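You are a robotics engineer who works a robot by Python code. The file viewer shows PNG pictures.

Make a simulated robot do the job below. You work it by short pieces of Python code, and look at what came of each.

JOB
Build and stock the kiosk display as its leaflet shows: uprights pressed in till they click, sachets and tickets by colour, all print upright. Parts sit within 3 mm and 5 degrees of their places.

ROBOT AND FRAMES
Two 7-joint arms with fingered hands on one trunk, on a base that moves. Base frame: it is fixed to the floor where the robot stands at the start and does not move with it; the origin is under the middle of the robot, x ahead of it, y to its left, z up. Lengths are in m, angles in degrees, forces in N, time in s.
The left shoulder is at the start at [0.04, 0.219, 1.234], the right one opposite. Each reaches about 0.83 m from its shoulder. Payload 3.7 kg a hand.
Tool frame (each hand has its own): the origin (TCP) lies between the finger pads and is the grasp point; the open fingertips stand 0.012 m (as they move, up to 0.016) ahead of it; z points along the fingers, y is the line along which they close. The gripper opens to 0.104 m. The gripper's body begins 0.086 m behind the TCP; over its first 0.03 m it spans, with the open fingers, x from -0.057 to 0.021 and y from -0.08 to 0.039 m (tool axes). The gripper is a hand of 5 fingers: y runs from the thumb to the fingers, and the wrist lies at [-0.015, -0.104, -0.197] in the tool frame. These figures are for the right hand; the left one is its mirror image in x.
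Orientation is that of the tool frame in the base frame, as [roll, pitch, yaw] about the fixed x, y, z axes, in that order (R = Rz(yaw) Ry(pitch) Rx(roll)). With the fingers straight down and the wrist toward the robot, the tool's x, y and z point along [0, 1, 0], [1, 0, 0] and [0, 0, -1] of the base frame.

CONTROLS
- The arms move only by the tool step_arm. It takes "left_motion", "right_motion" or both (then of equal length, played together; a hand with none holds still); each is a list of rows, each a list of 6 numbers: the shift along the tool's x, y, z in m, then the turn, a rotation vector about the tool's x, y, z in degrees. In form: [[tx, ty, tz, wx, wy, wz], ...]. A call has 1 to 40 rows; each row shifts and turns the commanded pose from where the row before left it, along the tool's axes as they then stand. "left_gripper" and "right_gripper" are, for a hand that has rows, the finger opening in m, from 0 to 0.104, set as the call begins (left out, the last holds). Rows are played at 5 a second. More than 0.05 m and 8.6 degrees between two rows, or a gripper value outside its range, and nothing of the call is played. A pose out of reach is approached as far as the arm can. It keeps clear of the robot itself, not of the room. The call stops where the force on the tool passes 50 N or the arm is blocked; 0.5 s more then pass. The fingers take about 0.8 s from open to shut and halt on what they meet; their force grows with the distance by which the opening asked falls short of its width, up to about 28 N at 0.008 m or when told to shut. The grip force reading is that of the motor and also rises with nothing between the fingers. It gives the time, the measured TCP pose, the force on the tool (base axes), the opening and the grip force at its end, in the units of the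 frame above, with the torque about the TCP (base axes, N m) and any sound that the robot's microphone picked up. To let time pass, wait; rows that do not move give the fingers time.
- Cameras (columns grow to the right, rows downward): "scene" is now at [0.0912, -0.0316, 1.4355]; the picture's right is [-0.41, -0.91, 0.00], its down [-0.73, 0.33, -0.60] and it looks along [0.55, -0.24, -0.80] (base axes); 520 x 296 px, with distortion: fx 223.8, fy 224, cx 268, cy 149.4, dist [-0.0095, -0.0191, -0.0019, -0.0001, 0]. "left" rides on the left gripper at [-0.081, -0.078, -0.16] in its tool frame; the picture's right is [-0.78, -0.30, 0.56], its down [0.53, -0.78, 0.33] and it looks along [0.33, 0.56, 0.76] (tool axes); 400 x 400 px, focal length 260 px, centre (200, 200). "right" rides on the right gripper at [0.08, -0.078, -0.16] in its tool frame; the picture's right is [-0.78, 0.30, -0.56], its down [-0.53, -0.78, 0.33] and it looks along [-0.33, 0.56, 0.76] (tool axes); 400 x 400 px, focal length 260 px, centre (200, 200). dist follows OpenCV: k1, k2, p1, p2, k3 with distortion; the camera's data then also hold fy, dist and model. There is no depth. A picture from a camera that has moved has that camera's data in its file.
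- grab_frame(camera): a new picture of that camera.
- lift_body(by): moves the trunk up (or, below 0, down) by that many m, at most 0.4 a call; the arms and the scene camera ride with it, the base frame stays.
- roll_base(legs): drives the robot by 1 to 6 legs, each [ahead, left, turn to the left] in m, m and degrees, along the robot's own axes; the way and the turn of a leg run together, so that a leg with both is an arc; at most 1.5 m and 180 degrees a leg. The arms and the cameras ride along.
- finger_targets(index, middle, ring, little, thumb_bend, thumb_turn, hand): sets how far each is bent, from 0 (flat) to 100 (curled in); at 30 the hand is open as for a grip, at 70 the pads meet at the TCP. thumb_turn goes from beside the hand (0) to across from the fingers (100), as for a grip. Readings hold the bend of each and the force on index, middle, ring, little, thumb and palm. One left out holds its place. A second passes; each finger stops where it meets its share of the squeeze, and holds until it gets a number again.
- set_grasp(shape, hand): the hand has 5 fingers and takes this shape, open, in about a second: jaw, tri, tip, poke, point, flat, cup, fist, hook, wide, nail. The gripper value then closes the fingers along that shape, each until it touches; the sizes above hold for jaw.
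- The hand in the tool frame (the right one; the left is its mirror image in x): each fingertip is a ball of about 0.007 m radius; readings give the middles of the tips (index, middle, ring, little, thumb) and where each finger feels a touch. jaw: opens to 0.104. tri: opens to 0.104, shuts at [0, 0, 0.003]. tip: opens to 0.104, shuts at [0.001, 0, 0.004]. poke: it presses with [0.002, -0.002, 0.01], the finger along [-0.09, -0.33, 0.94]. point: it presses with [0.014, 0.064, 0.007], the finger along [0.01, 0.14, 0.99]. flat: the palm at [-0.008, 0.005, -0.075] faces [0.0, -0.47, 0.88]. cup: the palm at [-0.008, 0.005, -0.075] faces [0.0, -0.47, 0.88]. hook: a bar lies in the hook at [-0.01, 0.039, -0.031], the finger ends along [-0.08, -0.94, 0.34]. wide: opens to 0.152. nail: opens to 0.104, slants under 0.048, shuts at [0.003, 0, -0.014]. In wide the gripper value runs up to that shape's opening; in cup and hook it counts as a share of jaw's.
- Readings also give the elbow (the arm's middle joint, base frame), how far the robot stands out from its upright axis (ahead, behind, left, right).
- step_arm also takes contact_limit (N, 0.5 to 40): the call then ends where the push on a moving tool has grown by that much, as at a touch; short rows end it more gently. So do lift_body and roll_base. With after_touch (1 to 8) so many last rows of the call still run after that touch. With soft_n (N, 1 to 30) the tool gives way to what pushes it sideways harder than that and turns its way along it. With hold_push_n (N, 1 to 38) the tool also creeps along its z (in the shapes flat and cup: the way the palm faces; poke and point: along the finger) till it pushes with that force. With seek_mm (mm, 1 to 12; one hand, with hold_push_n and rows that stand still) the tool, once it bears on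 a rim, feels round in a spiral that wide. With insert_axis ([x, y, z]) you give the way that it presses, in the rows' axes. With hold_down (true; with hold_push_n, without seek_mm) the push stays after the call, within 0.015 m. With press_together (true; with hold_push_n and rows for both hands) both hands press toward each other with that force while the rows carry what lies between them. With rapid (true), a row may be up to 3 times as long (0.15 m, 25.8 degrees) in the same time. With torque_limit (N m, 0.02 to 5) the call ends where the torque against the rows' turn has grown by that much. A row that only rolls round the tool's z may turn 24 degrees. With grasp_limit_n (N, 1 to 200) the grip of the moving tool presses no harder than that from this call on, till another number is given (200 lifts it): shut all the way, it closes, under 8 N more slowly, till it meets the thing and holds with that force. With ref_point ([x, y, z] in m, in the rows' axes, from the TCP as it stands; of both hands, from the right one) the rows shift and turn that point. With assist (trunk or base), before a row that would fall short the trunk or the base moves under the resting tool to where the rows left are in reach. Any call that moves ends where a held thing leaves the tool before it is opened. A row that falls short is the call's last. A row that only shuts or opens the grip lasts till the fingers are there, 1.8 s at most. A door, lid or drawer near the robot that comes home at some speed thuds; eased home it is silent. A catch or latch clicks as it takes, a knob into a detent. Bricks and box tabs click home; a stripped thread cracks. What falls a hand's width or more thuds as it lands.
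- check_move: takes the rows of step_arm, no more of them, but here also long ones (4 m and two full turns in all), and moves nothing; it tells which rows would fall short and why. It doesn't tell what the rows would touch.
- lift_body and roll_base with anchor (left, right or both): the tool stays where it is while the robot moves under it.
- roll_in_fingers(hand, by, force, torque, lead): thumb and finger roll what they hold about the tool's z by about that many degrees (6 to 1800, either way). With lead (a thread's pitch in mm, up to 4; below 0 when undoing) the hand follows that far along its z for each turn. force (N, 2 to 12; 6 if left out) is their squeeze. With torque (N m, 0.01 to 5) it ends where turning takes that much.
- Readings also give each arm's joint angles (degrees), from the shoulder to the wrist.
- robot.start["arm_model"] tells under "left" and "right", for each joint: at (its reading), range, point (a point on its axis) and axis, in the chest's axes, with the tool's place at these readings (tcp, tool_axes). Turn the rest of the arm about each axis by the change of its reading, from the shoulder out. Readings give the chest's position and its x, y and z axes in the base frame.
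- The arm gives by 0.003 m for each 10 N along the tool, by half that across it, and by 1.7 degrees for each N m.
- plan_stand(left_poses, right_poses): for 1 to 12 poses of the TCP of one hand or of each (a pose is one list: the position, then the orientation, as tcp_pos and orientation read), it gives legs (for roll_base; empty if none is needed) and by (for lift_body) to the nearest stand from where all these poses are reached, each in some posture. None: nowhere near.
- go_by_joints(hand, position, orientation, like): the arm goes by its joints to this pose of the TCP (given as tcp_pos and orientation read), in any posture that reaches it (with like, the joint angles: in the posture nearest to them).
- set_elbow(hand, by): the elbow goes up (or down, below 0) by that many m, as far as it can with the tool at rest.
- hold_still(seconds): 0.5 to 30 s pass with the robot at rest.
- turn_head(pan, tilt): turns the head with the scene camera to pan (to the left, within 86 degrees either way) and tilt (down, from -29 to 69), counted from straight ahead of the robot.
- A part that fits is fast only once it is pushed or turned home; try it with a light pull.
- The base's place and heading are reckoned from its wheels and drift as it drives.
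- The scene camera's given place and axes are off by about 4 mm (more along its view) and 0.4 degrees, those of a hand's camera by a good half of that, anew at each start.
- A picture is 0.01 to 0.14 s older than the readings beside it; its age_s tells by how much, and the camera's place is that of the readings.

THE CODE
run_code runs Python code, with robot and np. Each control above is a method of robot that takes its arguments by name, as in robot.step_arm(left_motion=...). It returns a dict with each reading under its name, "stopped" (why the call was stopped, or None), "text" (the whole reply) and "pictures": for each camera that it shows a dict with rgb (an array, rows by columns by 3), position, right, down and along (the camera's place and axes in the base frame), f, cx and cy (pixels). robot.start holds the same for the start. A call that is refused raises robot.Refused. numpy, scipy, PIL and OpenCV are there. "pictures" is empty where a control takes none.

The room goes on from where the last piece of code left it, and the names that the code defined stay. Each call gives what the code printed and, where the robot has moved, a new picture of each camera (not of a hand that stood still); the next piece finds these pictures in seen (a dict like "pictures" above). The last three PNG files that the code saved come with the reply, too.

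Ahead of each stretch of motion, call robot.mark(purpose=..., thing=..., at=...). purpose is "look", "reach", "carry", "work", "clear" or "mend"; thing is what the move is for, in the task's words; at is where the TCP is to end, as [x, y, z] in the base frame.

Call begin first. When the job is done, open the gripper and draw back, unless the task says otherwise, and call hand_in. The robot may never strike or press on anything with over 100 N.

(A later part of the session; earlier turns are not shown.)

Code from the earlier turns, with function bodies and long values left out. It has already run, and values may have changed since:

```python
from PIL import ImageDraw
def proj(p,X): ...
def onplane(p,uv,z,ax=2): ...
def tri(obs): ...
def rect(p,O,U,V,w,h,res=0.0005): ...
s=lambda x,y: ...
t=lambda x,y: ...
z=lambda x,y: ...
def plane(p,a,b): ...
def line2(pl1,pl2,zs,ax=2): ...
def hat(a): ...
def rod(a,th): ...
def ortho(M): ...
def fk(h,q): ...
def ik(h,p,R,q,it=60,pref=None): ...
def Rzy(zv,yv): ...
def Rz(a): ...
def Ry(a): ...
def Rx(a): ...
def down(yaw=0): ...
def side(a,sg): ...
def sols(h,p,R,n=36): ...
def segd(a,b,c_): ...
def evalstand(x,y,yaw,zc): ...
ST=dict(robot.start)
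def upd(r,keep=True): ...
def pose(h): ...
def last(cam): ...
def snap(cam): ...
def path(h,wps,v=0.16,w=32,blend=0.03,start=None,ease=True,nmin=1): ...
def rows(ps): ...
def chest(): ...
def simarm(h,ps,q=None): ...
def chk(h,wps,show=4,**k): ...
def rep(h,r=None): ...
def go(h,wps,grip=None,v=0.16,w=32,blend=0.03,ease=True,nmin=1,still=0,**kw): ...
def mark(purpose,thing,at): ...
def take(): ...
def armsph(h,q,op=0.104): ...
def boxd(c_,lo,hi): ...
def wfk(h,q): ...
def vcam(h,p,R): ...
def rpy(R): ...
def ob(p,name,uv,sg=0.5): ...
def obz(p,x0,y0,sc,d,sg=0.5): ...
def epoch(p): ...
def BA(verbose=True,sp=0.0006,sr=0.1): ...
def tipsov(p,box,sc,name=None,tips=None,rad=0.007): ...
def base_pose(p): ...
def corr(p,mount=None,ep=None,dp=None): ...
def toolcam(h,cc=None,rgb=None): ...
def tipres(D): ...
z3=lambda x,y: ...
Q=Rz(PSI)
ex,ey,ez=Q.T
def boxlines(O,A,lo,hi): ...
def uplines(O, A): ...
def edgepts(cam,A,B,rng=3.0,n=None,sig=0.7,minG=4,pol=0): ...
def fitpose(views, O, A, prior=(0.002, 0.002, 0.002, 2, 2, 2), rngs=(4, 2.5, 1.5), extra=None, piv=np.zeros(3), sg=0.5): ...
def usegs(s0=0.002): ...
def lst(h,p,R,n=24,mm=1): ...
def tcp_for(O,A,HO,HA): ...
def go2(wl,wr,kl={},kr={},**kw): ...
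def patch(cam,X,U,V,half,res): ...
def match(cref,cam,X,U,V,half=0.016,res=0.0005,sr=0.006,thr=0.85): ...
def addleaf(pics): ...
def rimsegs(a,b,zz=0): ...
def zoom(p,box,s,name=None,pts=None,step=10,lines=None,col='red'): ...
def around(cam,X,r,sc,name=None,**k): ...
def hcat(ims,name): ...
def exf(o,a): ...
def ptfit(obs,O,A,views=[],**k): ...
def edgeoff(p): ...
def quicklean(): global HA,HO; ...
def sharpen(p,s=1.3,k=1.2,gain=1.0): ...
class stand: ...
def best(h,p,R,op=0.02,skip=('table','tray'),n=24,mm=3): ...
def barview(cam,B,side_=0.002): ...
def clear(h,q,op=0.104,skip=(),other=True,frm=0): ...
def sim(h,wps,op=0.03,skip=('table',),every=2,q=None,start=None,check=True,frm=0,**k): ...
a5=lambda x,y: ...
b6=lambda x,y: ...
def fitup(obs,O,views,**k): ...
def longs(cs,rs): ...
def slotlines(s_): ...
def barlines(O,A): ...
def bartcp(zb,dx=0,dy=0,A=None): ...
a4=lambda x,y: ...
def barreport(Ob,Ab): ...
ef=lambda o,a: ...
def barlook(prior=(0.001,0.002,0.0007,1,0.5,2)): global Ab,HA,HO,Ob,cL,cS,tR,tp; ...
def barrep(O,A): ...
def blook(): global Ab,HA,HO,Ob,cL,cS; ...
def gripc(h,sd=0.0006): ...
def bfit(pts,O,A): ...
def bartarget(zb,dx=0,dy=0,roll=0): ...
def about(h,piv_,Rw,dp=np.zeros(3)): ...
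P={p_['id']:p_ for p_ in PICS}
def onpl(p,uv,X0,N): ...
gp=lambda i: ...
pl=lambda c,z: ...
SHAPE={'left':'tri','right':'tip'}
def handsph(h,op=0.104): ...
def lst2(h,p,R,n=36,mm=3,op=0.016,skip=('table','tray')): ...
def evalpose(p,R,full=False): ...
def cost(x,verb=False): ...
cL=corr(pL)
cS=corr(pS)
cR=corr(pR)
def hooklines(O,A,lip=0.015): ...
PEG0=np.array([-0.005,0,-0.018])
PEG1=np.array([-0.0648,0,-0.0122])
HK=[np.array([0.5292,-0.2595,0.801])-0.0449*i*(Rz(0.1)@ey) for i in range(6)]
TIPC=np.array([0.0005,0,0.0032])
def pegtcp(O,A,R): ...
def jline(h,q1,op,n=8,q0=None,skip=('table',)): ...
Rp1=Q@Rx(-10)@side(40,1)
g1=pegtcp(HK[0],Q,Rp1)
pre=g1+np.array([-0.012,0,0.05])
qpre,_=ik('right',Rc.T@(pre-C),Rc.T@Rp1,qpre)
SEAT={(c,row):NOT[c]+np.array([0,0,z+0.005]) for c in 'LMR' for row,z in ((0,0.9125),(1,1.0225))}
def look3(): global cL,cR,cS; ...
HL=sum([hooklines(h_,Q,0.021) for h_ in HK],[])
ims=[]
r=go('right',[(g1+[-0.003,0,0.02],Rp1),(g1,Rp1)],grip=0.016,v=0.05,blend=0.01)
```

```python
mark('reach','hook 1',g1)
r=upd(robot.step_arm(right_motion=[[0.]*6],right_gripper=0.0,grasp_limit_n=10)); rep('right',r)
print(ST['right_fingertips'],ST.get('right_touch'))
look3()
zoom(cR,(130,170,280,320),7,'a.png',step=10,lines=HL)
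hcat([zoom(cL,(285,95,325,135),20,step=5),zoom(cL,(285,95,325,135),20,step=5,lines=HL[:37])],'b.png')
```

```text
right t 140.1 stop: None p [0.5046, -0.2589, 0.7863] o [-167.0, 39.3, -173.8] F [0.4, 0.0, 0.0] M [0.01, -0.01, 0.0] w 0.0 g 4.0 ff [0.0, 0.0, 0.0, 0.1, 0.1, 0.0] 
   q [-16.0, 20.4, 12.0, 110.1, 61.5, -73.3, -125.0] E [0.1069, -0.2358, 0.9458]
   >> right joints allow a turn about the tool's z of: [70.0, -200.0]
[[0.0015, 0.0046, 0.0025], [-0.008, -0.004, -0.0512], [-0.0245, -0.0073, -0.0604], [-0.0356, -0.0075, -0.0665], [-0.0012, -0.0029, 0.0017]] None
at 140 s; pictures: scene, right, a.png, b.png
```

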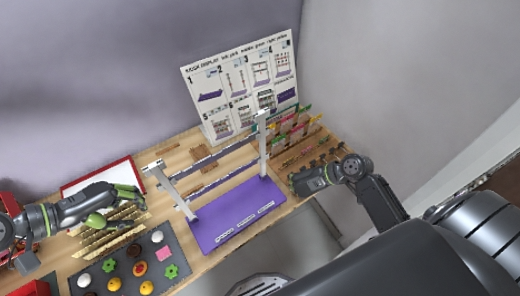

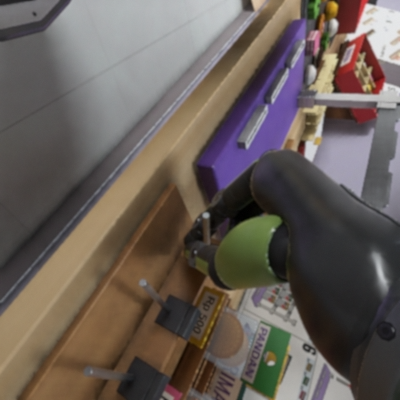

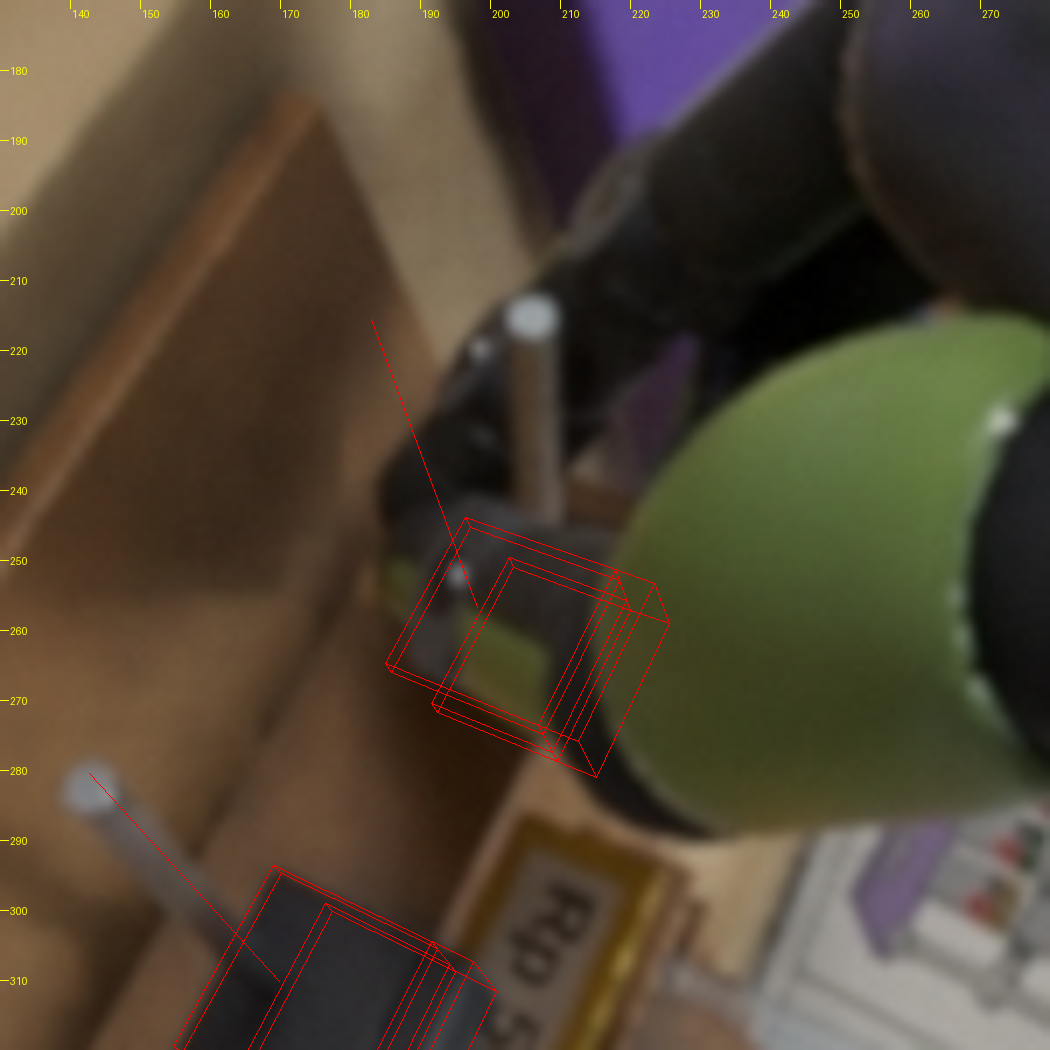

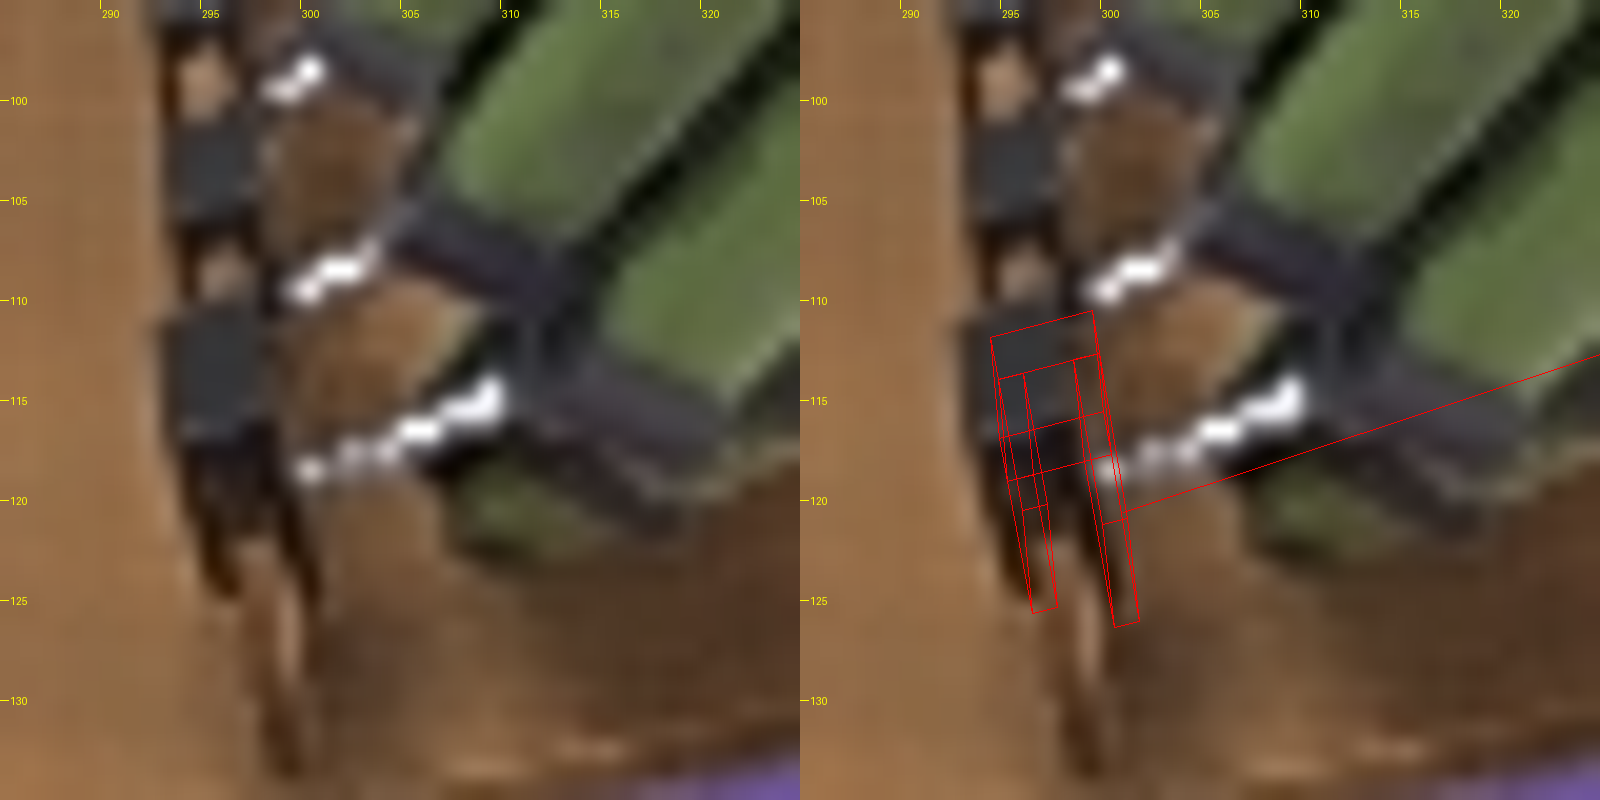

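```python
Rm=Q@side(40,1)
preM=HK[0]+np.array([-0.022,0,0.045])
p,R=pose('right')
mark('mend','hook 1',preM)
r=upd(robot.step_arm(right_motion=[[0.]*6],right_gripper=0.016)); rep('right',r)
look3()
a=zoom(cR,(130,170,280,320),6,step=10,lines=HL); b=zoom(cL,(285,95,330,140),20,step=5,lines=HL[:37]); hcat([a,b],'a.png')
q_,st_=sim('right',[(p+[-0.003,0,0.03],R),(preM,Rm)],op=0.016,skip=('table','hook0'))
print(clear('right',q_,0.104,('table',)))
```

```text
right t 141.1 stop: None p [0.5048, -0.2592, 0.7865] o [-166.9, 39.3, -173.7] F [-0.8, 0.5, 0.2] M [-0.01, 0.0, 0.01] w 0.0169 g 0.1 ff [0.0, 0.0, 0.0, 0.1, 0.1, 0.0] 
   q [-16.0, 20.5, 12.0, 110.1, 61.5, -73.4, -125.0] E [0.1069, -0.2358, 0.9458]
   >> right joints allow a turn about the tool's z of: [70.0, -200.0]
6 rows: every row is in reach
   [ 0.505 -0.259  0.786] [ -16   21   12  109   62  -73 -125] e0.000 E [ 0.11 -0.24  0.95] (0.016, 'dbase:1')
   [ 0.503 -0.259  0.804] [ -16   21   13  112   62  -75 -123] e0.000 E [ 0.11 -0.24  0.95] (0.018, 'hook1:12')
   [ 0.505 -0.259  0.835] [ -14   23   16  113   70  -80 -119] e0.000 E [ 0.11 -0.25  0.95] (0.033, 'hook1:12')
   [ 0.507 -0.26   0.846] [ -13   23   18  112   74  -81 -118] e0.000 E [ 0.12 -0.26  0.95] (0.032, 'post:28')
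(0.032, 'post:28')
at 141 s; pictures: scene, right, a.png
```

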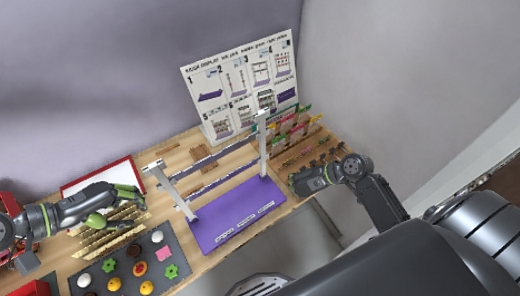

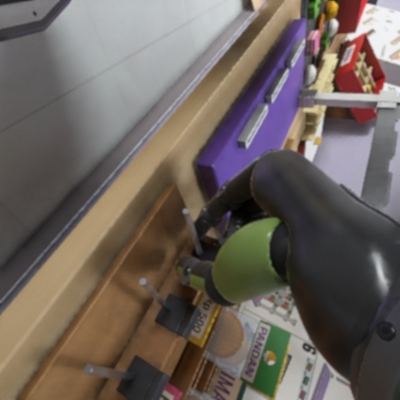

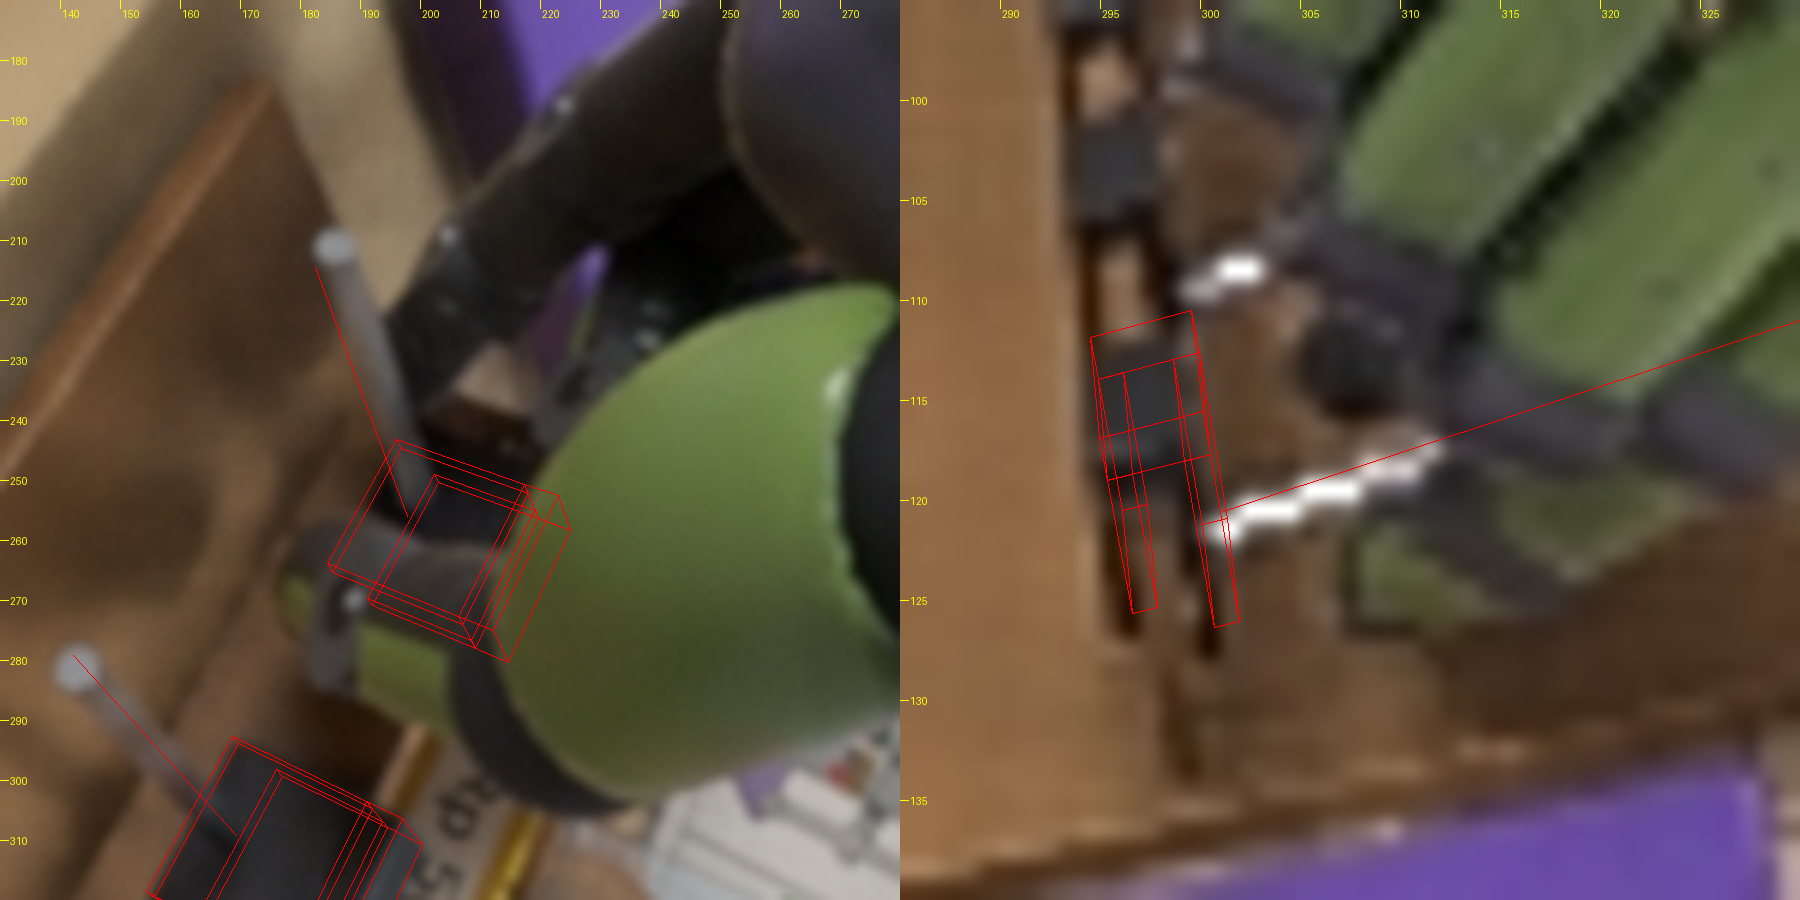

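```python
mark('mend','hook 1',preM)
preM=HK[0]+np.array([-0.022,0.003,0.04])
r=go('right',[(p+[-0.003,0.001,0.03],R),(preM,Rm)],v=0.1)
r=upd(robot.set_grasp(shape='nail',hand='right')); rep('right',r); print(ST['right_fingertips'],ST['right_bend'])
look3()
a=zoom(cR,(100,150,300,350),5,step=10,lines=HL); b=zoom(cL,(270,30,370,150),8,step=5); hcat([a,b],'a.png')
```

```text
right t 142.8 stop: None p [0.5077, -0.2553, 0.8431] o [179.8, 40.0, 177.5] F [0.0, -0.8, -0.1] M [-0.01, 0.0, 0.0] w 0.0168 g 0.1 ff [0.0, 0.0, 0.0, 0.0, 0.0, 0.1] 
   q [-13.6, 22.4, 17.3, 113.2, 73.3, -81.0, -118.2] E [0.1169, -0.2524, 0.9488]
   >> right joints allow a turn about the tool's z of: [70.0, -200.0]
right t 143.7 stop: None p [0.5079, -0.2555, 0.8431] o [179.9, 40.0, 177.6] F [-0.3, 0.1, -0.5] M [-0.03, 0.01, 0.05] w 0.0938 g 0.2 ff [0.1, 0.0, 0.0, 0.0, 0.0, 0.1] 
   q [-13.6, 22.4, 17.3, 113.2, 73.2, -81.0, -118.2] E [0.1169, -0.2524, 0.9488]
[[0.0, 0.058, 0.0026], [-0.0095, -0.004, -0.0468], [-0.026, -0.0068, -0.0559], [-0.0369, -0.0076, -0.0611], [0.0004, -0.0591, 0.0022]] [31.0, 93.0, 95.0, 97.0, 33.0, 97.0]
at 145 s; pictures: scene, right, a.png
```

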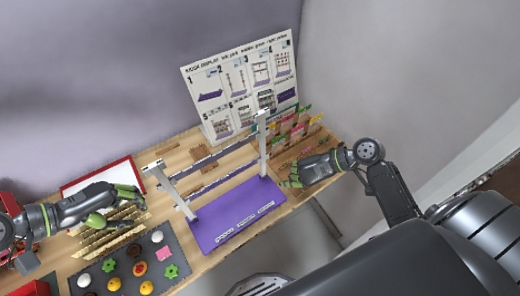

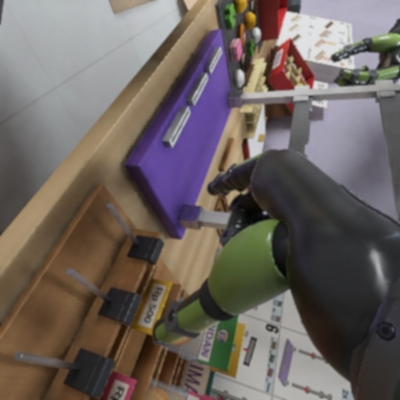

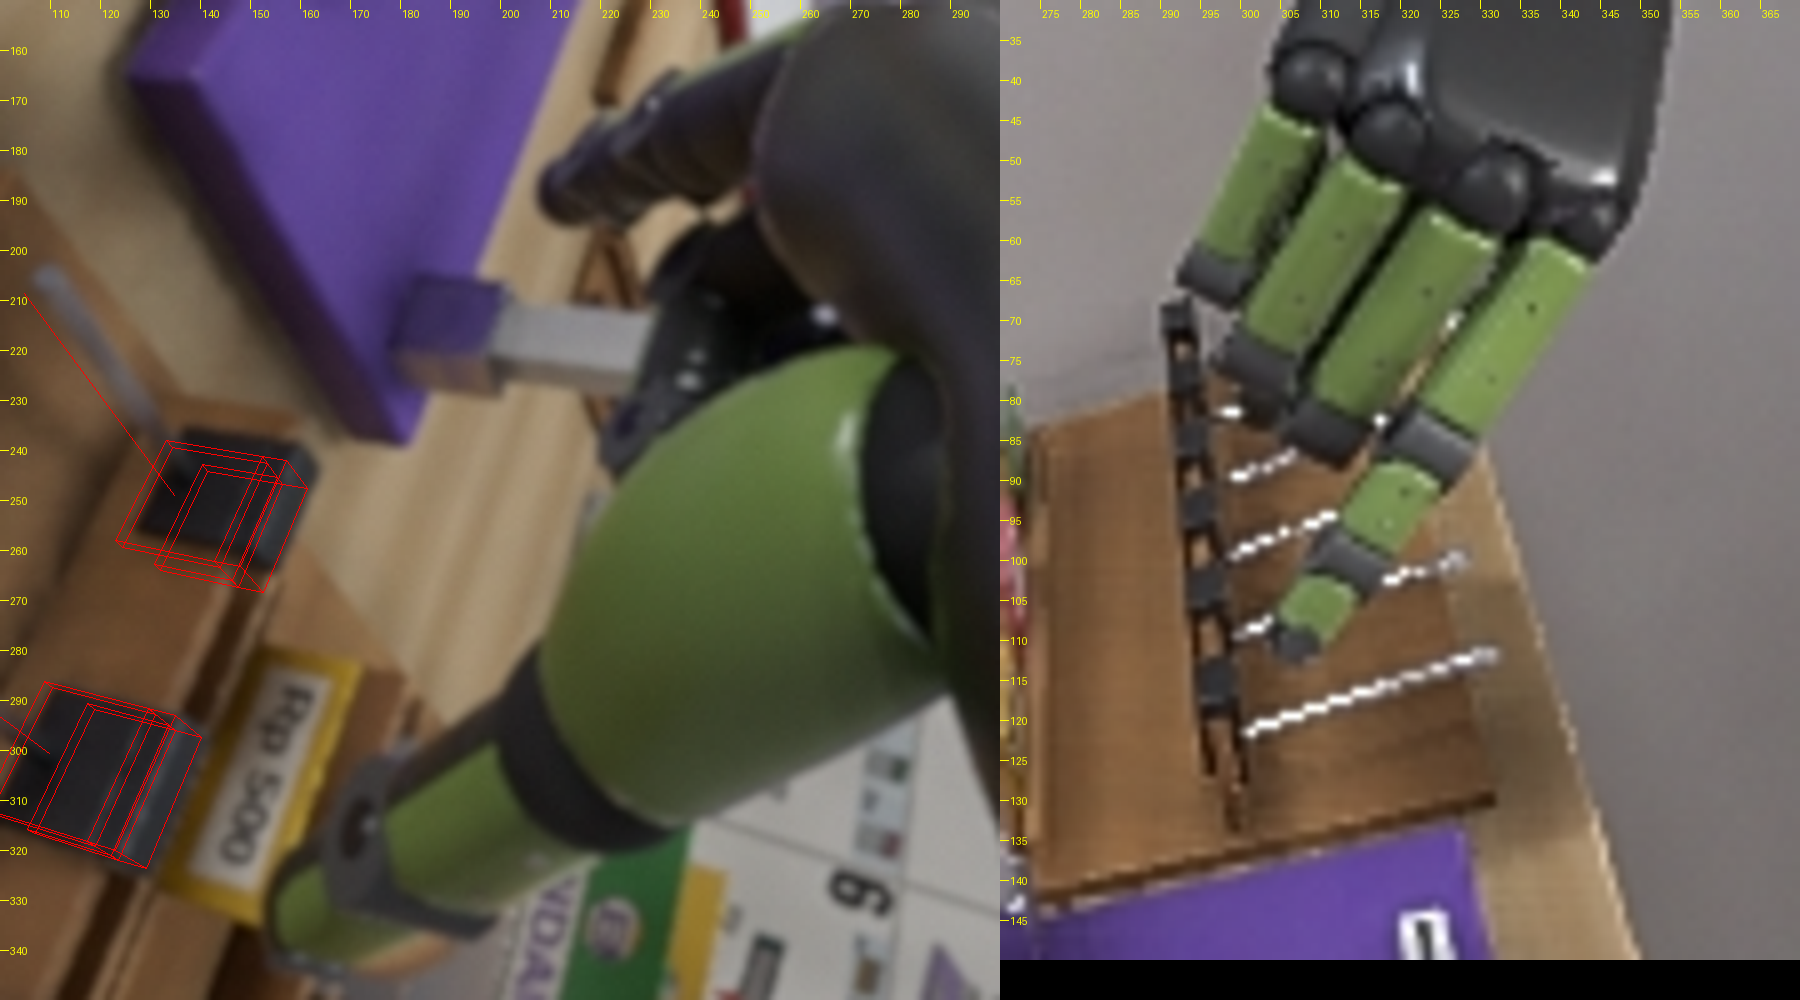

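```python
HK[0]=HK[0]+0.0038*ey
tg=HK[0]+np.array([-0.006,0,0.016])
mark('reach','hook 1',tg)
r=go('right',[(tg,Rm)],grip=0.030,v=0.04)
print(ST['right_fingertips'],ST['right_bend'])
look3()
HL=sum([hooklines(h_,Q,0.023) for h_ in HK],[])
p,R=pose('right'); T=np.array(ST['right_fingertips'])@R.T+p
a=zoom(cR,(140,180,260,310),7,step=10,lines=HL,pts=T[[0,4]],col='red'); b=zoom(cL,(280,70,340,135),14,step=5,pts=T[[0,4]]); hcat([a,b],'a.png')
print((T-HK[0])@Q)
```

```text
right t 148.1 stop: None p [0.5226, -0.2552, 0.8154] o [179.9, 40.0, 177.6] F [-0.7, 0.0, 0.4] M [-0.03, -0.02, 0.0] w 0.0308 g 0.1 ff [0.1, 0.0, 0.0, 0.0, 0.0, 0.1] 
   q [-11.1, 21.5, 14.4, 106.8, 71.8, -78.4, -122.0] E [0.1298, -0.2492, 0.9454]
   >> right joints allow a turn about the tool's z of: [70.0, -210.0]
[[0.0022, 0.0197, -0.0151], [-0.0085, -0.005, -0.0483], [-0.026, -0.0068, -0.0559], [-0.0369, -0.0076, -0.0611], [0.0016, -0.0243, -0.0155]] [71.0, 93.0, 95.0, 96.0, 50.0, 100.0]
[[-0.0181  0.02    0.0246]
 [-0.0313 -0.0048  0.0569]
 [-0.0228 -0.0066  0.0739]
 [-0.0178 -0.0074  0.0849]
 [-0.018  -0.024   0.0252]]
at 148 s; pictures: scene, right, a.png
```

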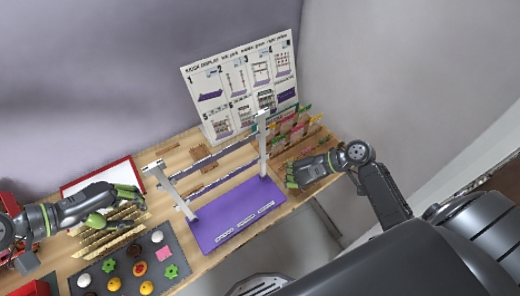

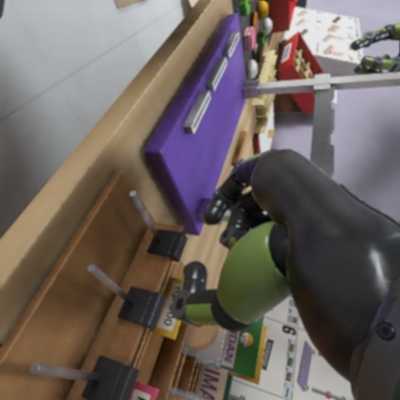

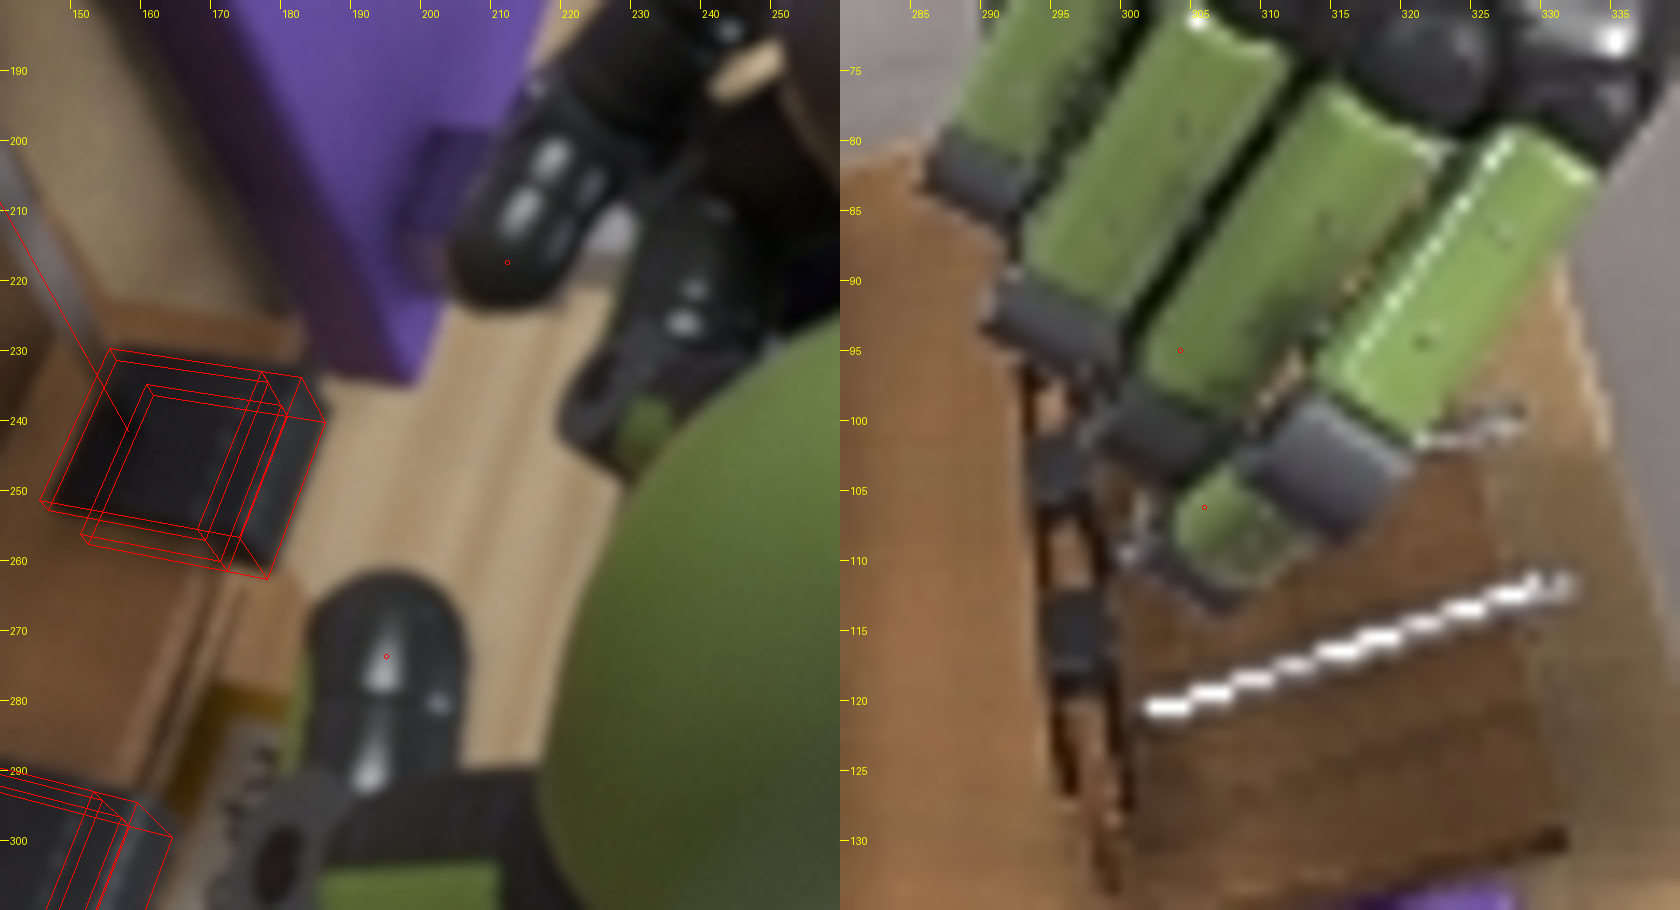

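```python
def handsph(h,op=0.104):
    o=op/2; sp=[]; sh=SHAPE[h]; n={'jaw':4,'tri':2,'tip':1,'nail':1}[sh]
    xs={4:(0.006,-0.011,-0.028,-0.043),2:(0.009,-0.009,-0.028,-0.043),1:(0.002,-0.011,-0.028,-0.043)}[n]
    nail=sh=='nail' and op<0.045
    for i,x in enumerate(xs):
        if i<n and nail: sp+=[([x,o+0.005,-0.015],0.007),([x,o+0.022,-0.022],0.009),([x,o+0.028,-0.047],0.011)]
        elif i<n: sp+= [([x,o+0.007,0.003],0.008),([x,o*0.7+0.026,-0.027],0.01),([x,0.032+o*0.3,-0.06],0.011)]
        else:
            dz={1:0,2:-0.006,3:-0.014}[i]; sp+= [([x,-0.008,-0.031+dz],0.008),([x,0.018,-0.031+dz],0.01),([x,0.022,-0.06+dz/2],0.011)]
    sp+=[([0,-o-0.009,-0.015],0.008),([0,-o-0.028,-0.022],0.010),([0,-0.04,-0.08],0.022)] if nail else [([0,-o-0.007,0.003],0.008),([0,-o*0.6-0.025,-0.035],0.012),([0,-0.04,-0.08],0.022)]
    for x in (0.0,-0.033): sp+=[([x,0.015,-0.085],0.024),([x,-0.02,-0.105],0.024)]
    sp+=[([-0.015,-0.05,-0.127],0.035),([-0.015,-0.075,-0.158],0.042),([-0.015,-0.104,-0.197],0.058),([0.08,-0.082,-0.165],0.024),([0.045,-0.08,-0.163],0.012)]
    c_=np.array([s_[0] for s_ in sp]); r_=np.array([s_[1] for s_ in sp])
    if h=='left': c_[:,0]*=-1
    return c_,r_
SHAPE['right']='nail'
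def ovhand(c,box,s,h='right',op=0.03,name=None):
    im=zoom(c,box,s); d=ImageDraw.Draw(im); p,R=pose(h); c_,r_=handsph(h,op)
    for X,rr in zip(c_@R.T+p,r_):
        dd=(X-c['position'])@c['along']
        if dd<0.04: continue
        u,v=(proj(c,X)-box[:2])*s; k=rr/dd*c['f']*s; d.ellipse([u-k,v-k,u+k,v+k],outline='red')
    if name: im.save(name)
    return im
hcat([ovhand(cL,(270,30,380,130),9),ovhand(cS,(265,140,345,210),11)],'a.png')
NC=np.array([0.002,-0.002,-0.015])
def bestq(h,p,R,op,skip,n=36):
    C,Rc=chest(); o=[]
    for q,m,E,W in sols(h,Rc.T@(np.array(p)-C),Rc.T@R,n):
        if m>3 and (E[0]>0.2 or abs(E[1])>0.18): o.append((clear(h,q,op,skip=skip,other=False,frm=22),int(m),np.round(q).astype(int).tolist(),clear(h,q,op,skip=skip,other=False)))
    o.sort(key=lambda x:-min(x[0][0],0.04)-min(x[1],20)*0.001); return o
for a,sg in ((45,-1),(65,1),(55,1)):
    Rr=Q@side(a,sg); print('==',a,sg)
    for nm,X in [('hook%d'%i,HK[i]+[-0.005,0,0.002]) for i in (0,2)]+[(c,SEAT[c,0]+[-0.005,0,0.021]) for c in 'LR']:
        o=bestq('right',X-Rr@NC,Rr,0.02,('table',nm)); print(nm,len(o)); 
        for x in [x for x in o if x[2][5]<0][:2]+[x for x in o if x[2][5]>0][:1]: print('     ',x)
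```

```text
== 45 -1
hook0 20
      ((0.079, 'upR:22'), 20, [-22, -2, -5, 113, -47, -51, 114], (-0.0, 'hook1:1'))
      ((0.046, 'post:32'), 22, [-7, 34, -41, 113, -35, -80, 149], (-0.0, 'hook1:1'))
      ((0.079, 'upR:22'), 20, [-22, -2, -5, 113, 133, 51, -66], (-0.0, 'hook1:1'))
hook2 20
      ((0.1, 'upR:22'), 27, [-19, 4, 8, 110, -29, -46, 104], (-0.002, 'hook1:13'))
      ((0.045, 'post:32'), 32, [-16, 35, -19, 110, -29, -63, 140], (-0.002, 'hook1:13'))
      ((0.082, 'post:32'), 14, [-18, 28, -11, 110, 150, 59, -49], (-0.002, 'hook1:13'))
L 4
      ((0.026, 'upL:22'), 7, [90, -15, -126, 104, 61, -107, -140], (-0.008, 'upL:13'))
      ((0.026, 'upL:22'), 3, [97, -20, -131, 104, 68, -100, -137], (-0.008, 'upL:13'))
      ((0.026, 'upL:22'), 7, [90, -15, -126, 104, -119, 107, 40], (-0.007, 'upL:13'))
R 12
      ((0.064, 'barU:22'), 20, [-1, 0, -37, 122, -53, -95, 114], (-0.008, 'upR:1'))
      ((0.064, 'barU:22'), 13, [5, 6, -43, 122, -48, -102, 120], (-0.008, 'upR:1'))
      ((0.064, 'barU:22'), 20, [-1, 0, -37, 122, 127, 95, -66], (-0.008, 'upR:1'))
== 65 1
hook0 26
      ((0.042, 'post:28'), 10, [-13, 7, 25, 96, 82, -74, -161], (-0.002, 'hook1:13'))
      ((0.046, 'post:29'), 9, [-9, 1, 32, 96, 76, -82, -163], (-0.002, 'hook1:13'))
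      ((0.042, 'post:28'), 30, [-13, 7, 25, 96, -98, 74, 19], (-0.002, 'hook1:13'))
hook2 27
      ((-0.002, 'post:28'), 4, [1, 8, 43, 82, 75, -93, -168], (-0.002, 'hook1:1'))
      ((-0.007, 'post:28'), 5, [-3, 13, 36, 82, 82, -87, -166], (-0.007, 'post:28'))
      ((0.017, 'post:28'), 3, [17, -3, 66, 82, -129, 111, 3], (-0.002, 'hook1:1'))
L 22
      ((0.084, 'post:31'), 18, [78, 31, -126, 125, -30, -51, 33], (-0.006, 'upL:1'))
      ((0.064, 'post:31'), 18, [70, 35, -116, 125, -27, -47, 23], (-0.006, 'upL:1'))
      ((0.108, 'barU:29'), 14, [-10, 0, -23, 125, -149, 54, 72], (-0.006, 'upL:1'))
R 27
      ((0.108, 'upR:29'), 19, [-9, 3, 6, 124, 58, -69, -125], (-0.009, 'upR:13'))
      ((0.067, 'post:32'), 19, [-8, 28, -11, 124, 62, -45, -109], (-0.009, 'upR:13'))
      ((0.108, 'upR:29'), 19, [-9, 3, 6, 124, -122, 69, 55], (-0.009, 'upR:13'))
== 55 1
hook0 30
      ((0.041, 'post:28'), 25, [-13, 14, 19, 100, 78, -72, -146], (-0.002, 'hook1:13'))
      ((0.049, 'post:28'), 23, [-10, 7, 25, 100, 72, -80, -148], (-0.002, 'hook1:13'))
      ((0.041, 'post:28'), 36, [-13, 14, 19, 100, -102, 72, 34], (-0.002, 'hook1:13'))
hook2 34
      ((0.048, 'post:22'), 9, [73, 8, 138, 85, -54, -106, 126], (-0.001, 'hook1:1'))
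      ((0.048, 'post:22'), 3, [69, 4, 131, 85, -46, -111, 131], (-0.001, 'hook1:1'))
      ((0.048, 'post:22'), 9, [73, 8, 138, 85, 126, 106, -54], (-0.001, 'hook1:1'))
L 22
      ((0.086, 'post:31'), 18, [83, 30, -124, 126, -15, -45, 33], (-0.007, 'upL:1'))
      ((0.067, 'post:31'), 18, [75, 35, -114, 126, -10, -43, 20], (-0.007, 'upL:1'))
      ((0.092, 'barU:29'), 11, [-1, 6, -28, 126, -152, 62, 92], (-0.006, 'upL:1'))
R 26
      ((0.09, 'upR:29'), 19, [-3, 3, 5, 125, 52, -80, -113], (-0.01, 'upR:13'))
      ((0.061, 'post:32'), 19, [-2, 28, -11, 125, 58, -57, -96], (-0.01, 'upR:13'))
      ((0.09, 'upR:29'), 19, [-3, 3, 5, 125, -128, 80, 67], (-0.01, 'upR:13'))
at 148 s; pictures: a.png
```

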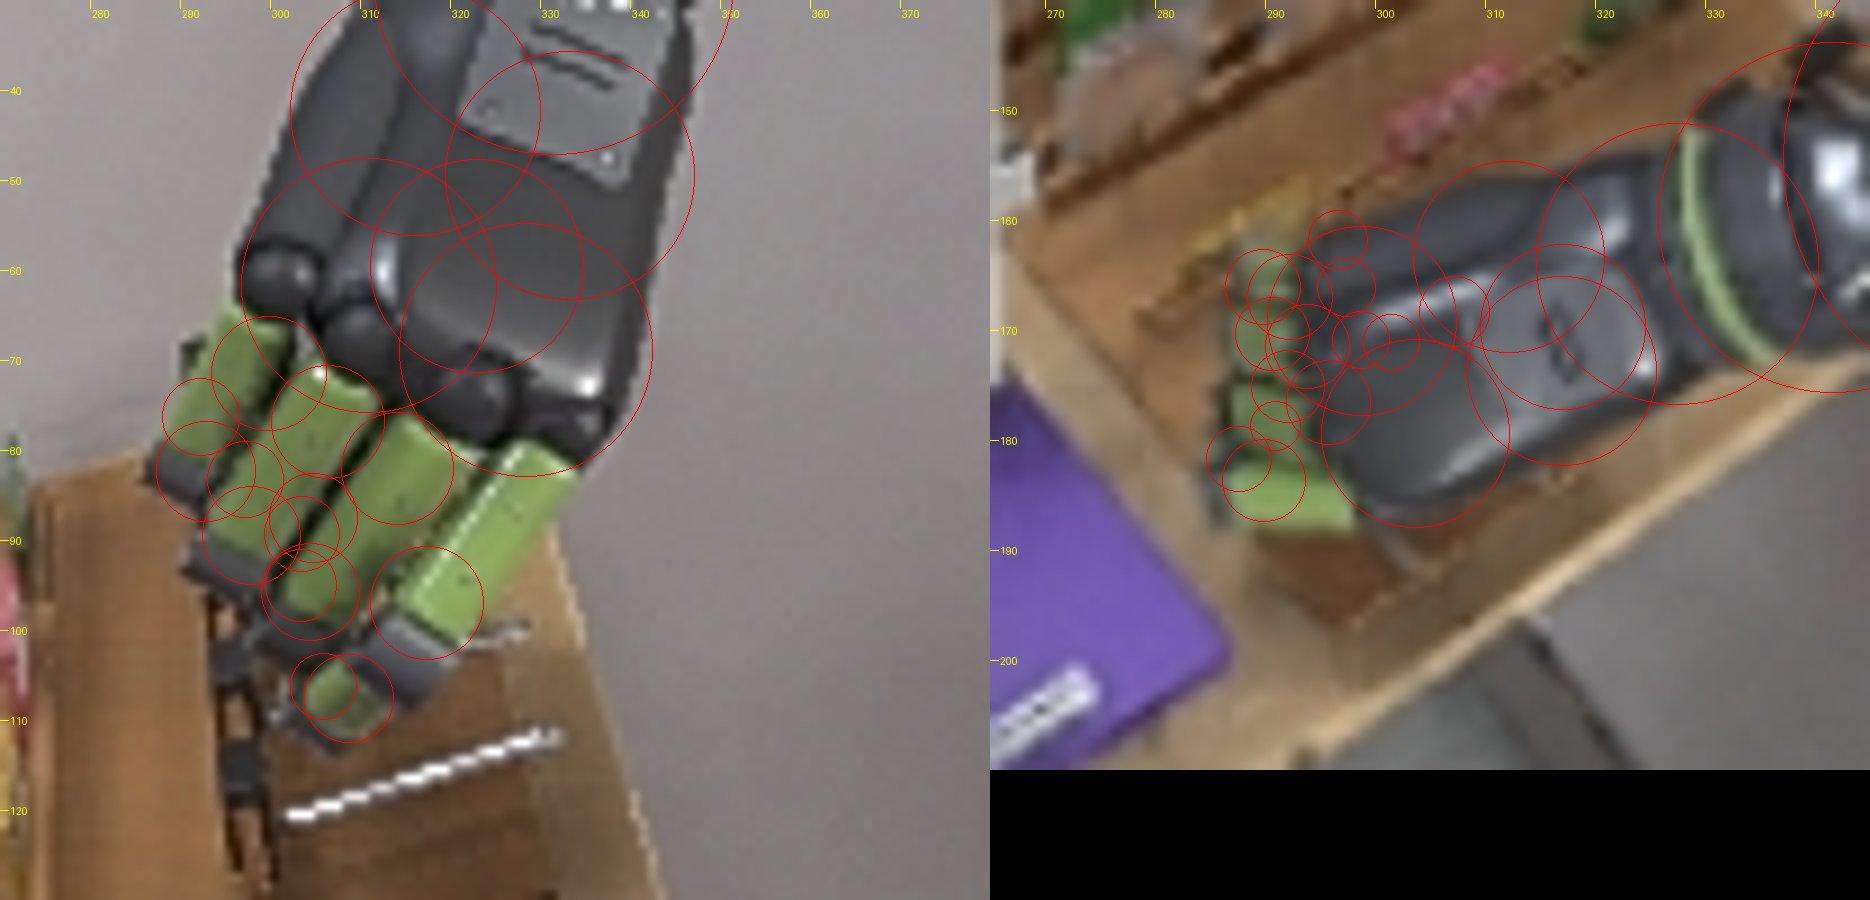

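```python
SHAPE['right']='tip'
Rm=Q@side(55,1); TIPC=np.array([0.0004,-0.0004,0.0034]); BC=np.array([-0.0058,0,0.0013]); dgn=Q@np.array([-0.514,0,0.857])
def captcp(O,R,A=Q): return O+A@BC-R@TIPC
gM=captcp(HK[0],Rm); preM=gM+0.028*dgn
q_,st_=sim('right',[(preM,Rm)],op=0.03,skip=('table','hook0')); print(clear('right',q_,0.104,('table',)))
pM=captcp(SEAT['L',0],Rm)
wps=[(gM,Rm),(gM+[0,0,0.035],Rm),(np.array([0.515,-0.2,0.885]),Rm),(pM+[-0.04,-0.03,0.024],Rm),(pM+[-0.0,0,0.024],Rm),(pM+[0,0,0.004],Rm)]
q_,st_=sim('right',wps,q=q_,start=st_,op=0.02,every=1,skip=('table','hook0','barL'))
```

```text
5 rows: every row is in reach
   [ 0.523 -0.255  0.815] [ -11   21   14  106   72  -78 -122] e0.000 E [ 0.13 -0.25  0.95] (0.012, 'hook1:12')
   [ 0.517 -0.255  0.82 ] [ -14   20   17  108   74  -76 -128] e0.000 E [ 0.12 -0.24  0.95] (0.015, 'hook1:12')
   [ 0.508 -0.254  0.828] [ -19   17   21  109   80  -73 -140] e0.000 E [ 0.09 -0.22  0.95] (0.024, 'hook1:12')
   [ 0.507 -0.254  0.829] [ -19   17   21  109   81  -72 -141] e0.000 E [ 0.09 -0.22  0.95] (0.026, 'hook1:12')
(0.022, 'hook1:12')
   [ 0.507 -0.254  0.829] [ -19   17   21  109   81  -72 -141] e0.000 E [ 0.09 -0.22  0.95] (0.027, 'post:21')
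   [ 0.51  -0.255  0.824] [ -19   16   21  108   81  -72 -142] e0.000 E [ 0.09 -0.21  0.94] (0.024, 'hook1:12')
   [ 0.518 -0.255  0.811] [ -17   16   19  105   80  -71 -144] e0.000 E [ 0.1  -0.21  0.94] (0.015, 'hook1:12')
   [ 0.521 -0.255  0.827] [ -17   17   20  107   80  -72 -141] e0.000 E [ 0.1  -0.22  0.94] (0.024, 'hook1:12')
   [ 0.52  -0.242  0.85 ] [ -18   17   19  113   79  -72 -136] e0.000 E [ 0.1  -0.22  0.94] (0.039, 'post:28')
   [ 0.517 -0.219  0.869] [ -19   15   18  119   76  -72 -131] e0.000 E [ 0.09 -0.21  0.94] (0.052, 'upR:0')
   [ 0.517 -0.194  0.885] [ -20   14   16  124   72  -72 -126] e0.000 E [ 0.09 -0.2   0.94] (0.052, 'upR:0')
   [ 0.521 -0.167  0.896] [ -20   12   12  128   67  -71 -122] e0.000 E [ 0.09 -0.19  0.94] (0.049, 'upR:12')
   [ 0.526 -0.139  0.905] [ -19   10    8  131   61  -71 -118] e0.000 E [ 0.1  -0.17  0.94] (0.045, 'upR:12')
   [ 0.531 -0.11   0.914] [ -19    7    3  134   55  -72 -114] e0.000 E [ 0.11 -0.16  0.93] (0.051, 'upR:12')
   [ 0.536 -0.082  0.924] [ -18    4   -2  136   48  -72 -111] e0.000 E [ 0.11 -0.14  0.93] (0.054, 'barU:10')
   [ 0.54  -0.054  0.933] [ -17    0   -7  137   41  -73 -109] e0.000 E [ 0.12 -0.12  0.93] (0.047, 'barU:10')
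   [ 0.546 -0.027  0.941] [ -16   -3  -13  137   34  -74 -106] e0.000 E [ 0.13 -0.1   0.93] (0.041, 'barU:10')
   [ 0.563 -0.005  0.945] [ -13   -7  -17  135   29  -74 -105] e0.000 E [ 0.15 -0.09  0.93] (0.024, 'barU:10')
   [0.584 0.011 0.944] [ -10   -9  -19  131   26  -73 -105] e0.000 E [ 0.17 -0.08  0.93] (0.003, 'barU:10')
   [0.587 0.013 0.931] [ -11   -9  -19  128   27  -71 -106] e0.000 E [ 0.17 -0.08  0.93] (0.004, 'barU:10')
   [0.587 0.013 0.925] [ -11   -8  -18  128   27  -70 -107] e0.000 E [ 0.16 -0.08  0.93] (0.007, 'upL:0')
at 148 s; pictures: scene
```

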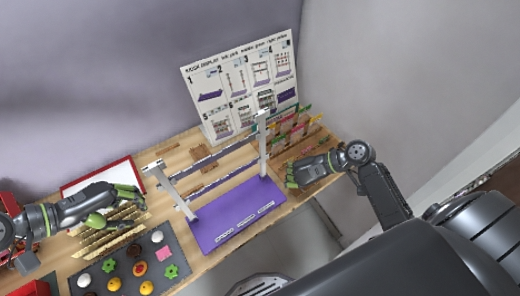

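```python
mark('mend','hook 1',preM)
r=go('right',[(preM,Rm)],v=0.08)
r=upd(robot.set_grasp(shape='tip',hand='right'))
tg=gM+0.004*dgn
mark('reach','hook 1',tg)
r=go('right',[(tg,Rm)],grip=0.028,v=0.025)
print(tg,ST['right_fingertips'])
look3()
def tips(h='right'):
    p,R=pose(h); return np.array(ST[h+'_fingertips'])@R.T+p
T=tips()
a=zoom(cR,(140,180,260,310),7,step=10,lines=HL,pts=T[[0,4]],col='red'); b=zoom(cL,(280,80,340,140),14,step=5,pts=T[[0,4]],lines=HL[:37]); hcat([a,b],'a.png')
print(((T-HK[0])@Q)[[0,4]])
```

```text
right t 149.6 stop: None p [0.5073, -0.2562, 0.8303] o [-179.6, 54.6, 178.1] F [-0.2, -0.4, -0.2] M [0.0, 0.02, 0.0] w 0.0295 g 0.1 ff [0.0, 0.0, 0.0, 0.1, 0.0, 0.0] 
   q [-19.6, 16.9, 20.7, 109.5, 80.8, -71.9, -140.4] E [0.0894, -0.2173, 0.9472]
   >> right joints allow a turn about the tool's z of: [70.0, -210.0]
right t 154.4 stop: None p [0.5174, -0.2526, 0.8085] o [-180.0, 55.2, 177.7] F [1.2, -0.2, -0.4] M [0.02, 0.0, -0.03] w 0.0253 g 0.0 ff [0.0, 0.0, 0.0, 0.0, 0.0, 0.0] 
   q [-18.1, 16.0, 19.1, 104.8, 80.8, -70.4, -144.6] E [0.0961, -0.2145, 0.9441]
   >> right joints allow a turn about the tool's z of: [70.0, -220.0]
[ 0.519  -0.2549  0.808 ] [[-0.0007, 0.0202, 0.0041], [-0.0091, -0.0042, -0.0474], [-0.0242, -0.0073, -0.0547], [-0.0366, -0.0077, -0.0617], [0.0002, -0.0226, 0.0031]]
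[[-0.0083  0.0228  0.0057]
 [-0.0097 -0.02    0.0056]]
at 154 s; pictures: scene, right, a.png
```

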